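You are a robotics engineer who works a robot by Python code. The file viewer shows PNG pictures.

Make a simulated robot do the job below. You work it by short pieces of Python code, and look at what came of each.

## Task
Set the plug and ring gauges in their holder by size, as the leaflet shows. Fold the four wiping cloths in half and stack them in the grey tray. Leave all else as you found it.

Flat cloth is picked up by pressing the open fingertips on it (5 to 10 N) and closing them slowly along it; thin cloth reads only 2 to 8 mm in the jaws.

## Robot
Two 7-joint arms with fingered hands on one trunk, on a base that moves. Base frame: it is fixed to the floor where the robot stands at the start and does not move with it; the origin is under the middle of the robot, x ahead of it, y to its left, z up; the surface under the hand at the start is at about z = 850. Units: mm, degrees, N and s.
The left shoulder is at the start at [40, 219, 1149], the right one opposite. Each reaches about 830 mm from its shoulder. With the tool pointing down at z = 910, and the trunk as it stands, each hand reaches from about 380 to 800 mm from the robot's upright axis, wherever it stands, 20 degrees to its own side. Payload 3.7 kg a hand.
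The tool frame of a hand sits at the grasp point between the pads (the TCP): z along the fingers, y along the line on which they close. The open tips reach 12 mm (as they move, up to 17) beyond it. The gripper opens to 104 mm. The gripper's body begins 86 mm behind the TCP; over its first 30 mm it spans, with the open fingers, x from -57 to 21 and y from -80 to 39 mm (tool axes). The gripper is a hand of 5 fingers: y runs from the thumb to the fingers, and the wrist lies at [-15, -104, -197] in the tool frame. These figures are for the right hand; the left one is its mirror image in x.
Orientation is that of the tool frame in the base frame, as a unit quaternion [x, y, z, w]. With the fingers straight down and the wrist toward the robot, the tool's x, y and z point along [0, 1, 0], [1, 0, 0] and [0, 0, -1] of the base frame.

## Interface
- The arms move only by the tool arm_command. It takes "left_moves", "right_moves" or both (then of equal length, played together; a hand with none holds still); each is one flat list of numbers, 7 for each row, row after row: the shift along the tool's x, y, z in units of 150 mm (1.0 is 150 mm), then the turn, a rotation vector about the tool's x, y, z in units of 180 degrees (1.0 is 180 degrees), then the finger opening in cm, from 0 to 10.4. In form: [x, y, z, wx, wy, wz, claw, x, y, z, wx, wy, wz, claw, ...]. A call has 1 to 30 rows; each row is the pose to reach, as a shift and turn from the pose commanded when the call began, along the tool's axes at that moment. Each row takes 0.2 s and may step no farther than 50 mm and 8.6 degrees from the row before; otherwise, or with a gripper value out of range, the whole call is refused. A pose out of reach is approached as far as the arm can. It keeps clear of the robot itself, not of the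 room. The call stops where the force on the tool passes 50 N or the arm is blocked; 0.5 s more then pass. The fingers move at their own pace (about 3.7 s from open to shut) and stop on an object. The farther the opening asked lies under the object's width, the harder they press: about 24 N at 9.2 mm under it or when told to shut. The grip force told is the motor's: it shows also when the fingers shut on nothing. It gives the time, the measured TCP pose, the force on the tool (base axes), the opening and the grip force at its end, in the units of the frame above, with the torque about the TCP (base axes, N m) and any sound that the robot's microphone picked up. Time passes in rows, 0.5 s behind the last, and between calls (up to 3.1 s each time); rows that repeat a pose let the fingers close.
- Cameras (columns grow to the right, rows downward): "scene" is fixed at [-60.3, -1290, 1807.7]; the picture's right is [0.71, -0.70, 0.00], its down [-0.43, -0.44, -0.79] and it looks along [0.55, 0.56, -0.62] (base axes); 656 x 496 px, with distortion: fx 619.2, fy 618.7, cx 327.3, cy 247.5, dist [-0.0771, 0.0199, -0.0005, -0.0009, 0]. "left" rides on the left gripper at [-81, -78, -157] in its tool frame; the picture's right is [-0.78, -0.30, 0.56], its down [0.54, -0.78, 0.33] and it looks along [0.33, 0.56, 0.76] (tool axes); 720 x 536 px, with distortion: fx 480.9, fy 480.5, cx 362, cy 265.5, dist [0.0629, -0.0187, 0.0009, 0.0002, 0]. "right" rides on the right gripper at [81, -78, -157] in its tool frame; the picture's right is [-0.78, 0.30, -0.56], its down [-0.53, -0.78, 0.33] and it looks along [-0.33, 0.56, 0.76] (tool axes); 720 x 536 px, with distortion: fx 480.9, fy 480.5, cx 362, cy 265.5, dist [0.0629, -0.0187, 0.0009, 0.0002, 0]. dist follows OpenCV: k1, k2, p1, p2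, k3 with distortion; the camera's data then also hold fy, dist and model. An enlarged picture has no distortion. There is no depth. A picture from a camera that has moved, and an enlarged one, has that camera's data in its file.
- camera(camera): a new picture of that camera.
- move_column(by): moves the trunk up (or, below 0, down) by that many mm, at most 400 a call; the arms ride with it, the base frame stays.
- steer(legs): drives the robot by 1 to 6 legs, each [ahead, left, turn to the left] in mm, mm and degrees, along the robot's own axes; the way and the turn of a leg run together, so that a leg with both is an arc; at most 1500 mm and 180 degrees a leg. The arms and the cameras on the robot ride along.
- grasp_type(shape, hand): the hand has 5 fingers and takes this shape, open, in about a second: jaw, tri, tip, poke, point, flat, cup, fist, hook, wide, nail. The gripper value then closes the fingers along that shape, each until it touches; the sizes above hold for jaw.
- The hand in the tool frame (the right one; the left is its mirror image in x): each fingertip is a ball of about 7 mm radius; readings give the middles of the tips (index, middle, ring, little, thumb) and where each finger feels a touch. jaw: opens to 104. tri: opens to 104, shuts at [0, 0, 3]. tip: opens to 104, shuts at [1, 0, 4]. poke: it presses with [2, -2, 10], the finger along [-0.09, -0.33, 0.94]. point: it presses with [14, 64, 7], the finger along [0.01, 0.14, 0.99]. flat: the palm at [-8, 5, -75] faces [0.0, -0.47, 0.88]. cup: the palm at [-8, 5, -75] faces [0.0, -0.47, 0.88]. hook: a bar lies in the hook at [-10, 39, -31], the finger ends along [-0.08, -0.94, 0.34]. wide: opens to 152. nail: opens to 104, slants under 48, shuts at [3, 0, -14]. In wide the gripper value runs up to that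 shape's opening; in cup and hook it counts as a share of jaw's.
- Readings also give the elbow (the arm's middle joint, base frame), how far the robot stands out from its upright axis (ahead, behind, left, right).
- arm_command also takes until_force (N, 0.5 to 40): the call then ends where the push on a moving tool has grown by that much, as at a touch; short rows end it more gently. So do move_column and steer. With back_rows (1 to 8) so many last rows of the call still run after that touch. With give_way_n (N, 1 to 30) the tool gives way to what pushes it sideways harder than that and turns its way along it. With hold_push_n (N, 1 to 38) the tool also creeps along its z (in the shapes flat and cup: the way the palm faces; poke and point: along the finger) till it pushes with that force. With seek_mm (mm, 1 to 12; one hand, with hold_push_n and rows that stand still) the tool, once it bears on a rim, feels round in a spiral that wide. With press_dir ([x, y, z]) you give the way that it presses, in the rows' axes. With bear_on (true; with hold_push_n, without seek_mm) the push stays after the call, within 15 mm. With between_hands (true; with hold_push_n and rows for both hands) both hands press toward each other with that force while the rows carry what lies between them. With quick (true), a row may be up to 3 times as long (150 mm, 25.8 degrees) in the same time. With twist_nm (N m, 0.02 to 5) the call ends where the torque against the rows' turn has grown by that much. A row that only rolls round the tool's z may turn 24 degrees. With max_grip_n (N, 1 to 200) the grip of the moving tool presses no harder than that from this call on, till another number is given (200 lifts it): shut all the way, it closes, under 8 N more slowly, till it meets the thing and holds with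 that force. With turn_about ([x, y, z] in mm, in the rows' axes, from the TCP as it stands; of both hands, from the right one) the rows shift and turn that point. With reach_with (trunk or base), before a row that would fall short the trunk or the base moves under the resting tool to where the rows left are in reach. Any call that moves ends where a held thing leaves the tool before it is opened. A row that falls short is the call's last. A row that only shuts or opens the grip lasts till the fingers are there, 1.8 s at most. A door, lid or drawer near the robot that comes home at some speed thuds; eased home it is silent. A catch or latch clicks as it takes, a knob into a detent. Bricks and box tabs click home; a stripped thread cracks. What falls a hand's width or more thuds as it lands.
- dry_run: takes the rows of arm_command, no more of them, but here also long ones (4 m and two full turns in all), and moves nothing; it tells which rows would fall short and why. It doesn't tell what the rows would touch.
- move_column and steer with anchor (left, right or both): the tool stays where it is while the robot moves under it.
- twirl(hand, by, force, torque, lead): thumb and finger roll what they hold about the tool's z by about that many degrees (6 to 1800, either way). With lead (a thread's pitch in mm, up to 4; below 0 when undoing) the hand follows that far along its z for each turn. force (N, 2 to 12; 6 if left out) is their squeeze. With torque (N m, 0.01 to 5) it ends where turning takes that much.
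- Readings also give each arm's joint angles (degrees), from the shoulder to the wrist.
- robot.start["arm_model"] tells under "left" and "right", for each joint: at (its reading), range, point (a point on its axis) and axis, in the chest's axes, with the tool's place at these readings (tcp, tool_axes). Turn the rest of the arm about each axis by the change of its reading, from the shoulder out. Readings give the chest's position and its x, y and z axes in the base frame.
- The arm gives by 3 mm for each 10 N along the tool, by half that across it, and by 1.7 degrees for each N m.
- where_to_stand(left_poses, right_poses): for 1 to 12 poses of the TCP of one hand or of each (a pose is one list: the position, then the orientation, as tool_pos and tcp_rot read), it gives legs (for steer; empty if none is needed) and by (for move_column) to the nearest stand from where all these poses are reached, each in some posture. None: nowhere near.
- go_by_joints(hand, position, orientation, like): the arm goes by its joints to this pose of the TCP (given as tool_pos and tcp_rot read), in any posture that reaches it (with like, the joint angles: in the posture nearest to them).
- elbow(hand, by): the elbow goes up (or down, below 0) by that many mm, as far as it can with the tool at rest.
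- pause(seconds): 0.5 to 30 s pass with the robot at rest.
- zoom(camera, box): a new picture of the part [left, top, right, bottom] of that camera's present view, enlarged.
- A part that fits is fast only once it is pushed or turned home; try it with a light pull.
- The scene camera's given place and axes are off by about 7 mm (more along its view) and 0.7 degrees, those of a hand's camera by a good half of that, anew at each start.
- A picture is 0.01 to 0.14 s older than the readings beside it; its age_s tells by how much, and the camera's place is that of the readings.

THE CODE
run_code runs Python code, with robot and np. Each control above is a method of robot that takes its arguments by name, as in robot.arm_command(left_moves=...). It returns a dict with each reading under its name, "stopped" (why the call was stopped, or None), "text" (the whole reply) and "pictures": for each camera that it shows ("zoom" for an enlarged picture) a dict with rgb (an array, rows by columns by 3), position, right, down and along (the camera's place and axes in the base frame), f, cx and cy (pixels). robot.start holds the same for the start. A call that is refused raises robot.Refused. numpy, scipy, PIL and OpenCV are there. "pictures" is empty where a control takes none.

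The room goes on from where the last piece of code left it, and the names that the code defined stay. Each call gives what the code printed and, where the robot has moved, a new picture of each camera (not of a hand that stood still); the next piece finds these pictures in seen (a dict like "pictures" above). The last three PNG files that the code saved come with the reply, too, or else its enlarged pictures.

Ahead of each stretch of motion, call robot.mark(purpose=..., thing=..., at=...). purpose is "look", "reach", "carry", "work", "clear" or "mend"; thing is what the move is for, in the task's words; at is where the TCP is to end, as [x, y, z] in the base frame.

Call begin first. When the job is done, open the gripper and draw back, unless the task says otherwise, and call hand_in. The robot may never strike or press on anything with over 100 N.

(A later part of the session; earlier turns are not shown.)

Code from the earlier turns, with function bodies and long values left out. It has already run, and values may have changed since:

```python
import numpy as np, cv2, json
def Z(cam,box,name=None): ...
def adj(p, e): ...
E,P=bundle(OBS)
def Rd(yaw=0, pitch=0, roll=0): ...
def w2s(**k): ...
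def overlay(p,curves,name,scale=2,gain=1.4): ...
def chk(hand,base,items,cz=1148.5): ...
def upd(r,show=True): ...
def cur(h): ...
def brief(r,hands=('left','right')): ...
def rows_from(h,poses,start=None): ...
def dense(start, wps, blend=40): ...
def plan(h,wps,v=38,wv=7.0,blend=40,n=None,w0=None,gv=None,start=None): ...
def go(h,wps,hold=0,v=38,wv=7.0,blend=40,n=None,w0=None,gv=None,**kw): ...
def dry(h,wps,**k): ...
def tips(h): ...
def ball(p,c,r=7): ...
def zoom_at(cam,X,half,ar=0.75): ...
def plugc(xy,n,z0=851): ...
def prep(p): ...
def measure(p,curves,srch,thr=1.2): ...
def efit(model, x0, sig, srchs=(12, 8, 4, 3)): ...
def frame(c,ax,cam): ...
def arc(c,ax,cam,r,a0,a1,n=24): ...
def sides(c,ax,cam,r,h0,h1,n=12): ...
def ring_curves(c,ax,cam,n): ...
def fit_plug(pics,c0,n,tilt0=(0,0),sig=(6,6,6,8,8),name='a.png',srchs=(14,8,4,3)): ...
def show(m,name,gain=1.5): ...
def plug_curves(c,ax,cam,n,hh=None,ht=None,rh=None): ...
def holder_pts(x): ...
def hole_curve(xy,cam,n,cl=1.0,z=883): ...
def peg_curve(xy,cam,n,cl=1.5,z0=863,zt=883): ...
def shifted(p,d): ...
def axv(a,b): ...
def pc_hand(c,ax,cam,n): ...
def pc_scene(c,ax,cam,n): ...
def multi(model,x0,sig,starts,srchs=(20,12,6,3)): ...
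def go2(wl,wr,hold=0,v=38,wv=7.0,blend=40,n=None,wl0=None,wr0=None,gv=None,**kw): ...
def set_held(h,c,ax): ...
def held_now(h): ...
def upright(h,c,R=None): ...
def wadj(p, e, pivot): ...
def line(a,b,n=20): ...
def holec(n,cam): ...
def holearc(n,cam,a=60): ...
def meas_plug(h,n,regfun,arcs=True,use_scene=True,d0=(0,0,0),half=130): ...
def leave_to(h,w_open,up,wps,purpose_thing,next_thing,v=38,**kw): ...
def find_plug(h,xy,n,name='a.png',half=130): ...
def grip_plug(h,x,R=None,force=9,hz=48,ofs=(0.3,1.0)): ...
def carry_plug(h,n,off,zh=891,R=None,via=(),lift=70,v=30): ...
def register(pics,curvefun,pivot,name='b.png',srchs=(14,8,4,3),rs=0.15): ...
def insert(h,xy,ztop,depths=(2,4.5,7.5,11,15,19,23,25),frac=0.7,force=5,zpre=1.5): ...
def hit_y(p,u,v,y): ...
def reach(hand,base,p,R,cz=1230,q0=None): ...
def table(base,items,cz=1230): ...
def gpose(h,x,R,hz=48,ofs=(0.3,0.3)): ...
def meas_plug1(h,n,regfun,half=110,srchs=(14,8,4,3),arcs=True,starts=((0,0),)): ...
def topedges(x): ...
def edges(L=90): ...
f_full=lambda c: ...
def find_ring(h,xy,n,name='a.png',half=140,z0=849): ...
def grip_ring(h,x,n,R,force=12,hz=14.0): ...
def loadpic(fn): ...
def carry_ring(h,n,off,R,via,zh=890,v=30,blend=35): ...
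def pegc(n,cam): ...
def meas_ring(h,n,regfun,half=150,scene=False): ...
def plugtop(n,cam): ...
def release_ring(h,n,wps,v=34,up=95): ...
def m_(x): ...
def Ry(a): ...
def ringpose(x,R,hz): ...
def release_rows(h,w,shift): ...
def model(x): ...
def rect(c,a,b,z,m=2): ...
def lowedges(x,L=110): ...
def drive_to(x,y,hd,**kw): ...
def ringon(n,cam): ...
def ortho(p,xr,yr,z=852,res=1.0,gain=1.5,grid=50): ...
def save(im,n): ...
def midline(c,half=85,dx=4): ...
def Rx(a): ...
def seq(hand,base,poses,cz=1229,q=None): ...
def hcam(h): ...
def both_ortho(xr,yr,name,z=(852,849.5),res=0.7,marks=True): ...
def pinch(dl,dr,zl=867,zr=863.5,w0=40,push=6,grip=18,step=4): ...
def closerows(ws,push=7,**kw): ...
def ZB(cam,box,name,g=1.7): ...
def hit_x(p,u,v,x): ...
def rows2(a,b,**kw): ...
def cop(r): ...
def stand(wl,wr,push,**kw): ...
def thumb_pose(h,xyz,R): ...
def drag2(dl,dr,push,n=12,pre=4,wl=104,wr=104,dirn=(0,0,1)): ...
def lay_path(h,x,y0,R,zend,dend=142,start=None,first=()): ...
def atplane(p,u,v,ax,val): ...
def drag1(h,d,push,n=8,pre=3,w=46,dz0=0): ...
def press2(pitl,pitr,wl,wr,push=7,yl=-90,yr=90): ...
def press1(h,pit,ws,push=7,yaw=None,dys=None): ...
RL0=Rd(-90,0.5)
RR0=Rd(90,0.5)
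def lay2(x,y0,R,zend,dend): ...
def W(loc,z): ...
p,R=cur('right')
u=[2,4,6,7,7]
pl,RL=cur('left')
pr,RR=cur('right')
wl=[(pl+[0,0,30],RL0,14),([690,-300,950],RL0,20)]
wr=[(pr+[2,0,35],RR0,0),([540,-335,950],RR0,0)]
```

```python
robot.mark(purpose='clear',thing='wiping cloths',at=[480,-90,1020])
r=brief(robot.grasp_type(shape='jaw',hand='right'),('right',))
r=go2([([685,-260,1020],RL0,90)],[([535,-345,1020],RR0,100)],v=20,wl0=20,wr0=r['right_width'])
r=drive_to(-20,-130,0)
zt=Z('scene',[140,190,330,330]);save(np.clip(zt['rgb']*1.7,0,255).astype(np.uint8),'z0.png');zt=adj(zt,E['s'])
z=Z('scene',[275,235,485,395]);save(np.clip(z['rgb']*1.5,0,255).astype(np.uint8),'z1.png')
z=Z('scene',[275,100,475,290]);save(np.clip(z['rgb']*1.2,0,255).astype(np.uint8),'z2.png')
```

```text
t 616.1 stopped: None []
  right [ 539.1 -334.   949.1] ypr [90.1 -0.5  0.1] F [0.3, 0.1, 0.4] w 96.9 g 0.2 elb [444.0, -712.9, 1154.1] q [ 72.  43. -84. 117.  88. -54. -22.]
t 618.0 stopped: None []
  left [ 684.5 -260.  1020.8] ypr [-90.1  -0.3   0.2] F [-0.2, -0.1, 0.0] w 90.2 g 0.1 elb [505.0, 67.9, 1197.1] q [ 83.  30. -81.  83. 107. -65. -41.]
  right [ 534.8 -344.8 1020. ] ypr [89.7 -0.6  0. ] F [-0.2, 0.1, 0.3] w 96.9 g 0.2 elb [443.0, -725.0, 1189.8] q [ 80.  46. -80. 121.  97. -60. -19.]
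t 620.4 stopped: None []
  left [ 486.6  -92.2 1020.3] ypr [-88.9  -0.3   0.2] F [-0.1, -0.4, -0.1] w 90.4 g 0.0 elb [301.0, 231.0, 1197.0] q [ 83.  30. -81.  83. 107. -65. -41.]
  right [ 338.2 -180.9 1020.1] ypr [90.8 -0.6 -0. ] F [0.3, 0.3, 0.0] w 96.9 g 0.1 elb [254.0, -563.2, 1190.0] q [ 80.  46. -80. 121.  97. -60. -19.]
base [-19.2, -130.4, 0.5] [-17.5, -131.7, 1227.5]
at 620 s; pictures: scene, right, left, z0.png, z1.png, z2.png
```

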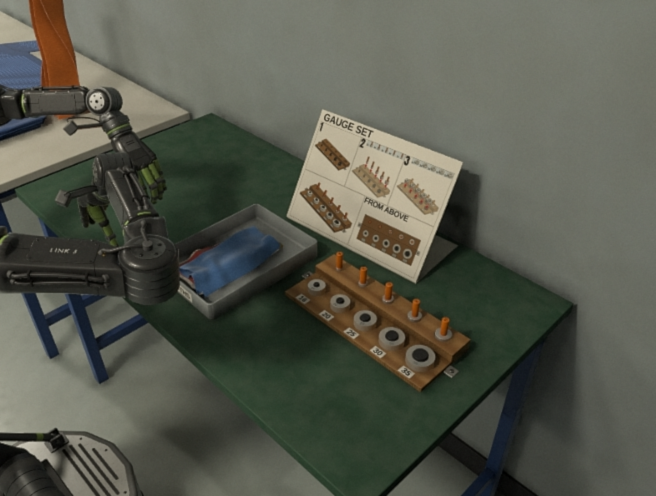

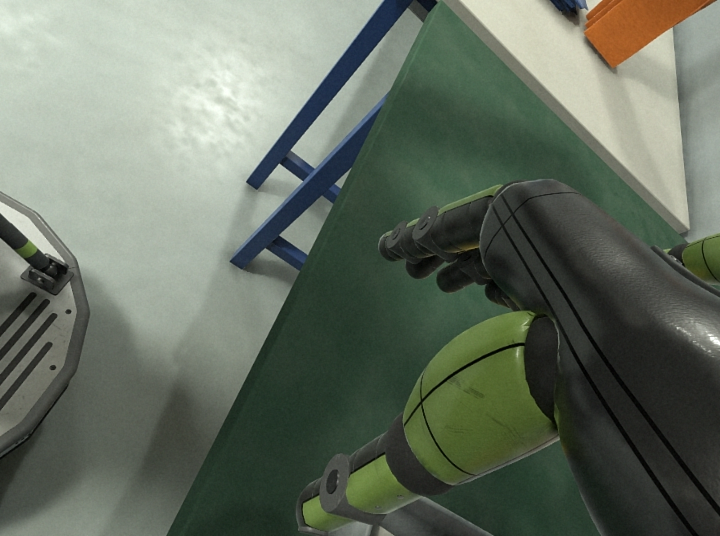

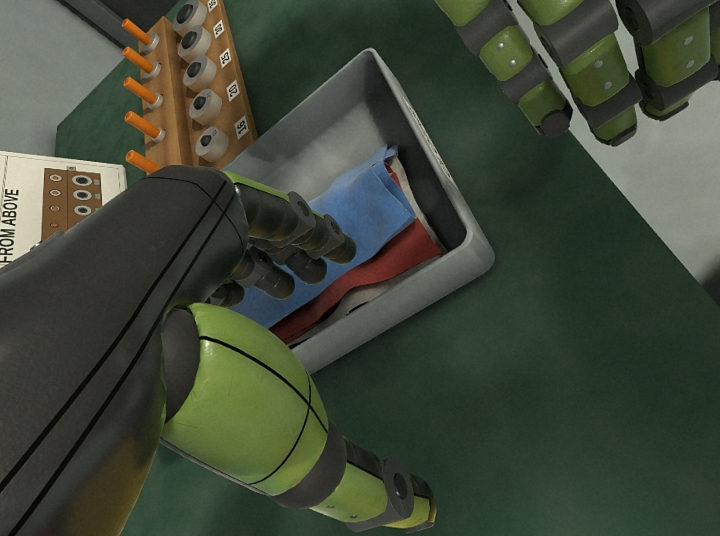

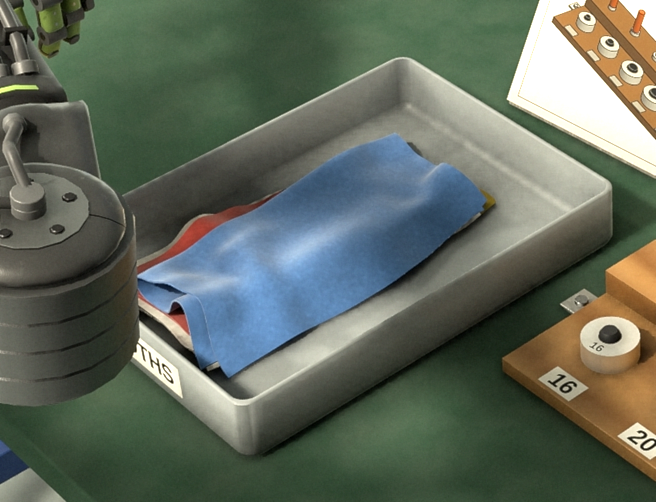

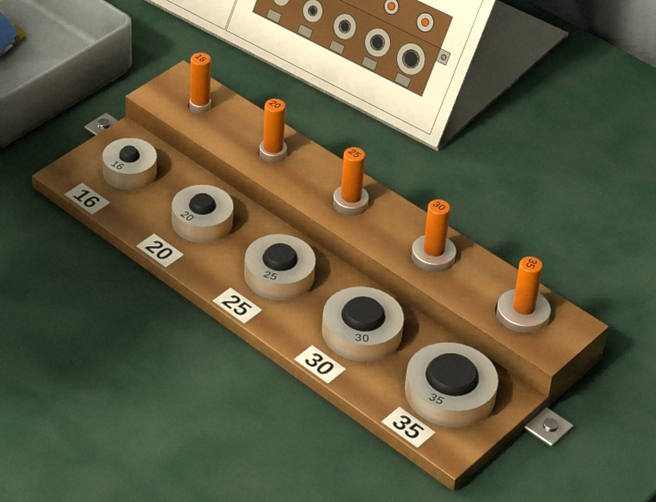

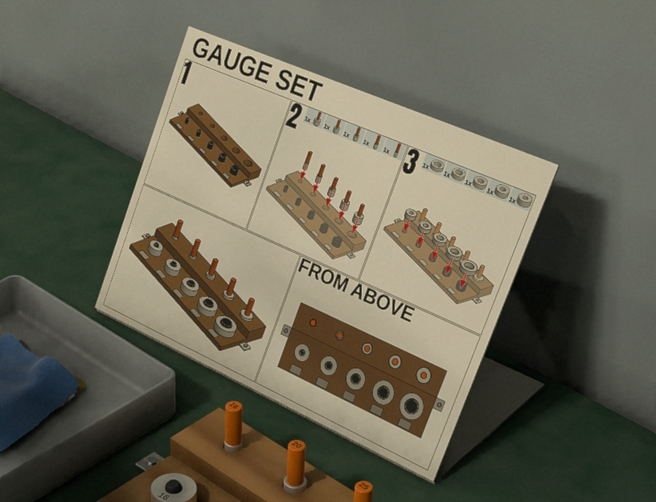

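```python
zl=ZB('left',[220,130,480,370],'z0.png',2.2)
zs=Z('scene',[170,215,300,305]);save(np.clip(zs['rgb']*1.9,0,255).astype(np.uint8),'z1.png');zs=adj(zs,E['s'])
print(zl['position'])
```

```text
[ 399.9  -15.  1173.2]
at 620 s; pictures: z0.png, z1.png
```

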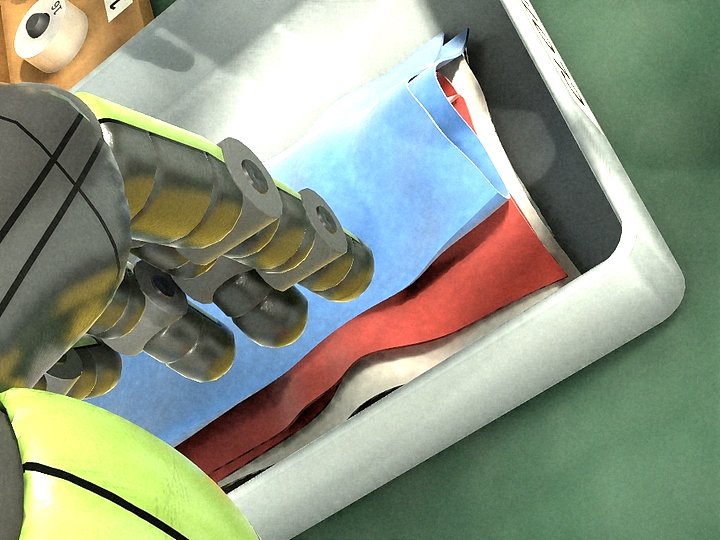

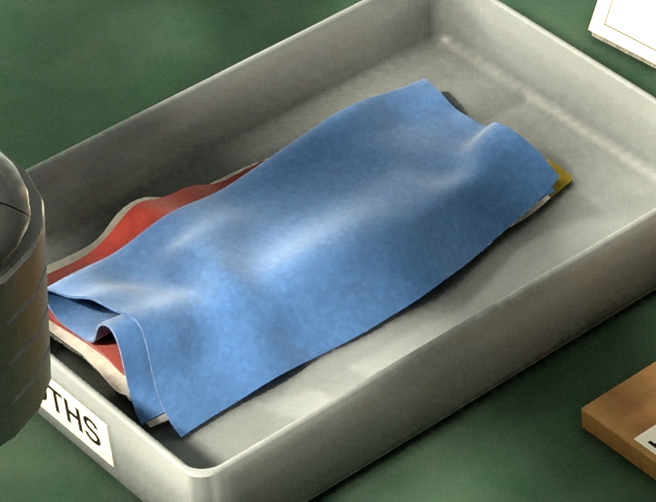

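Request:
hand_in()

```text
Handed in.
```

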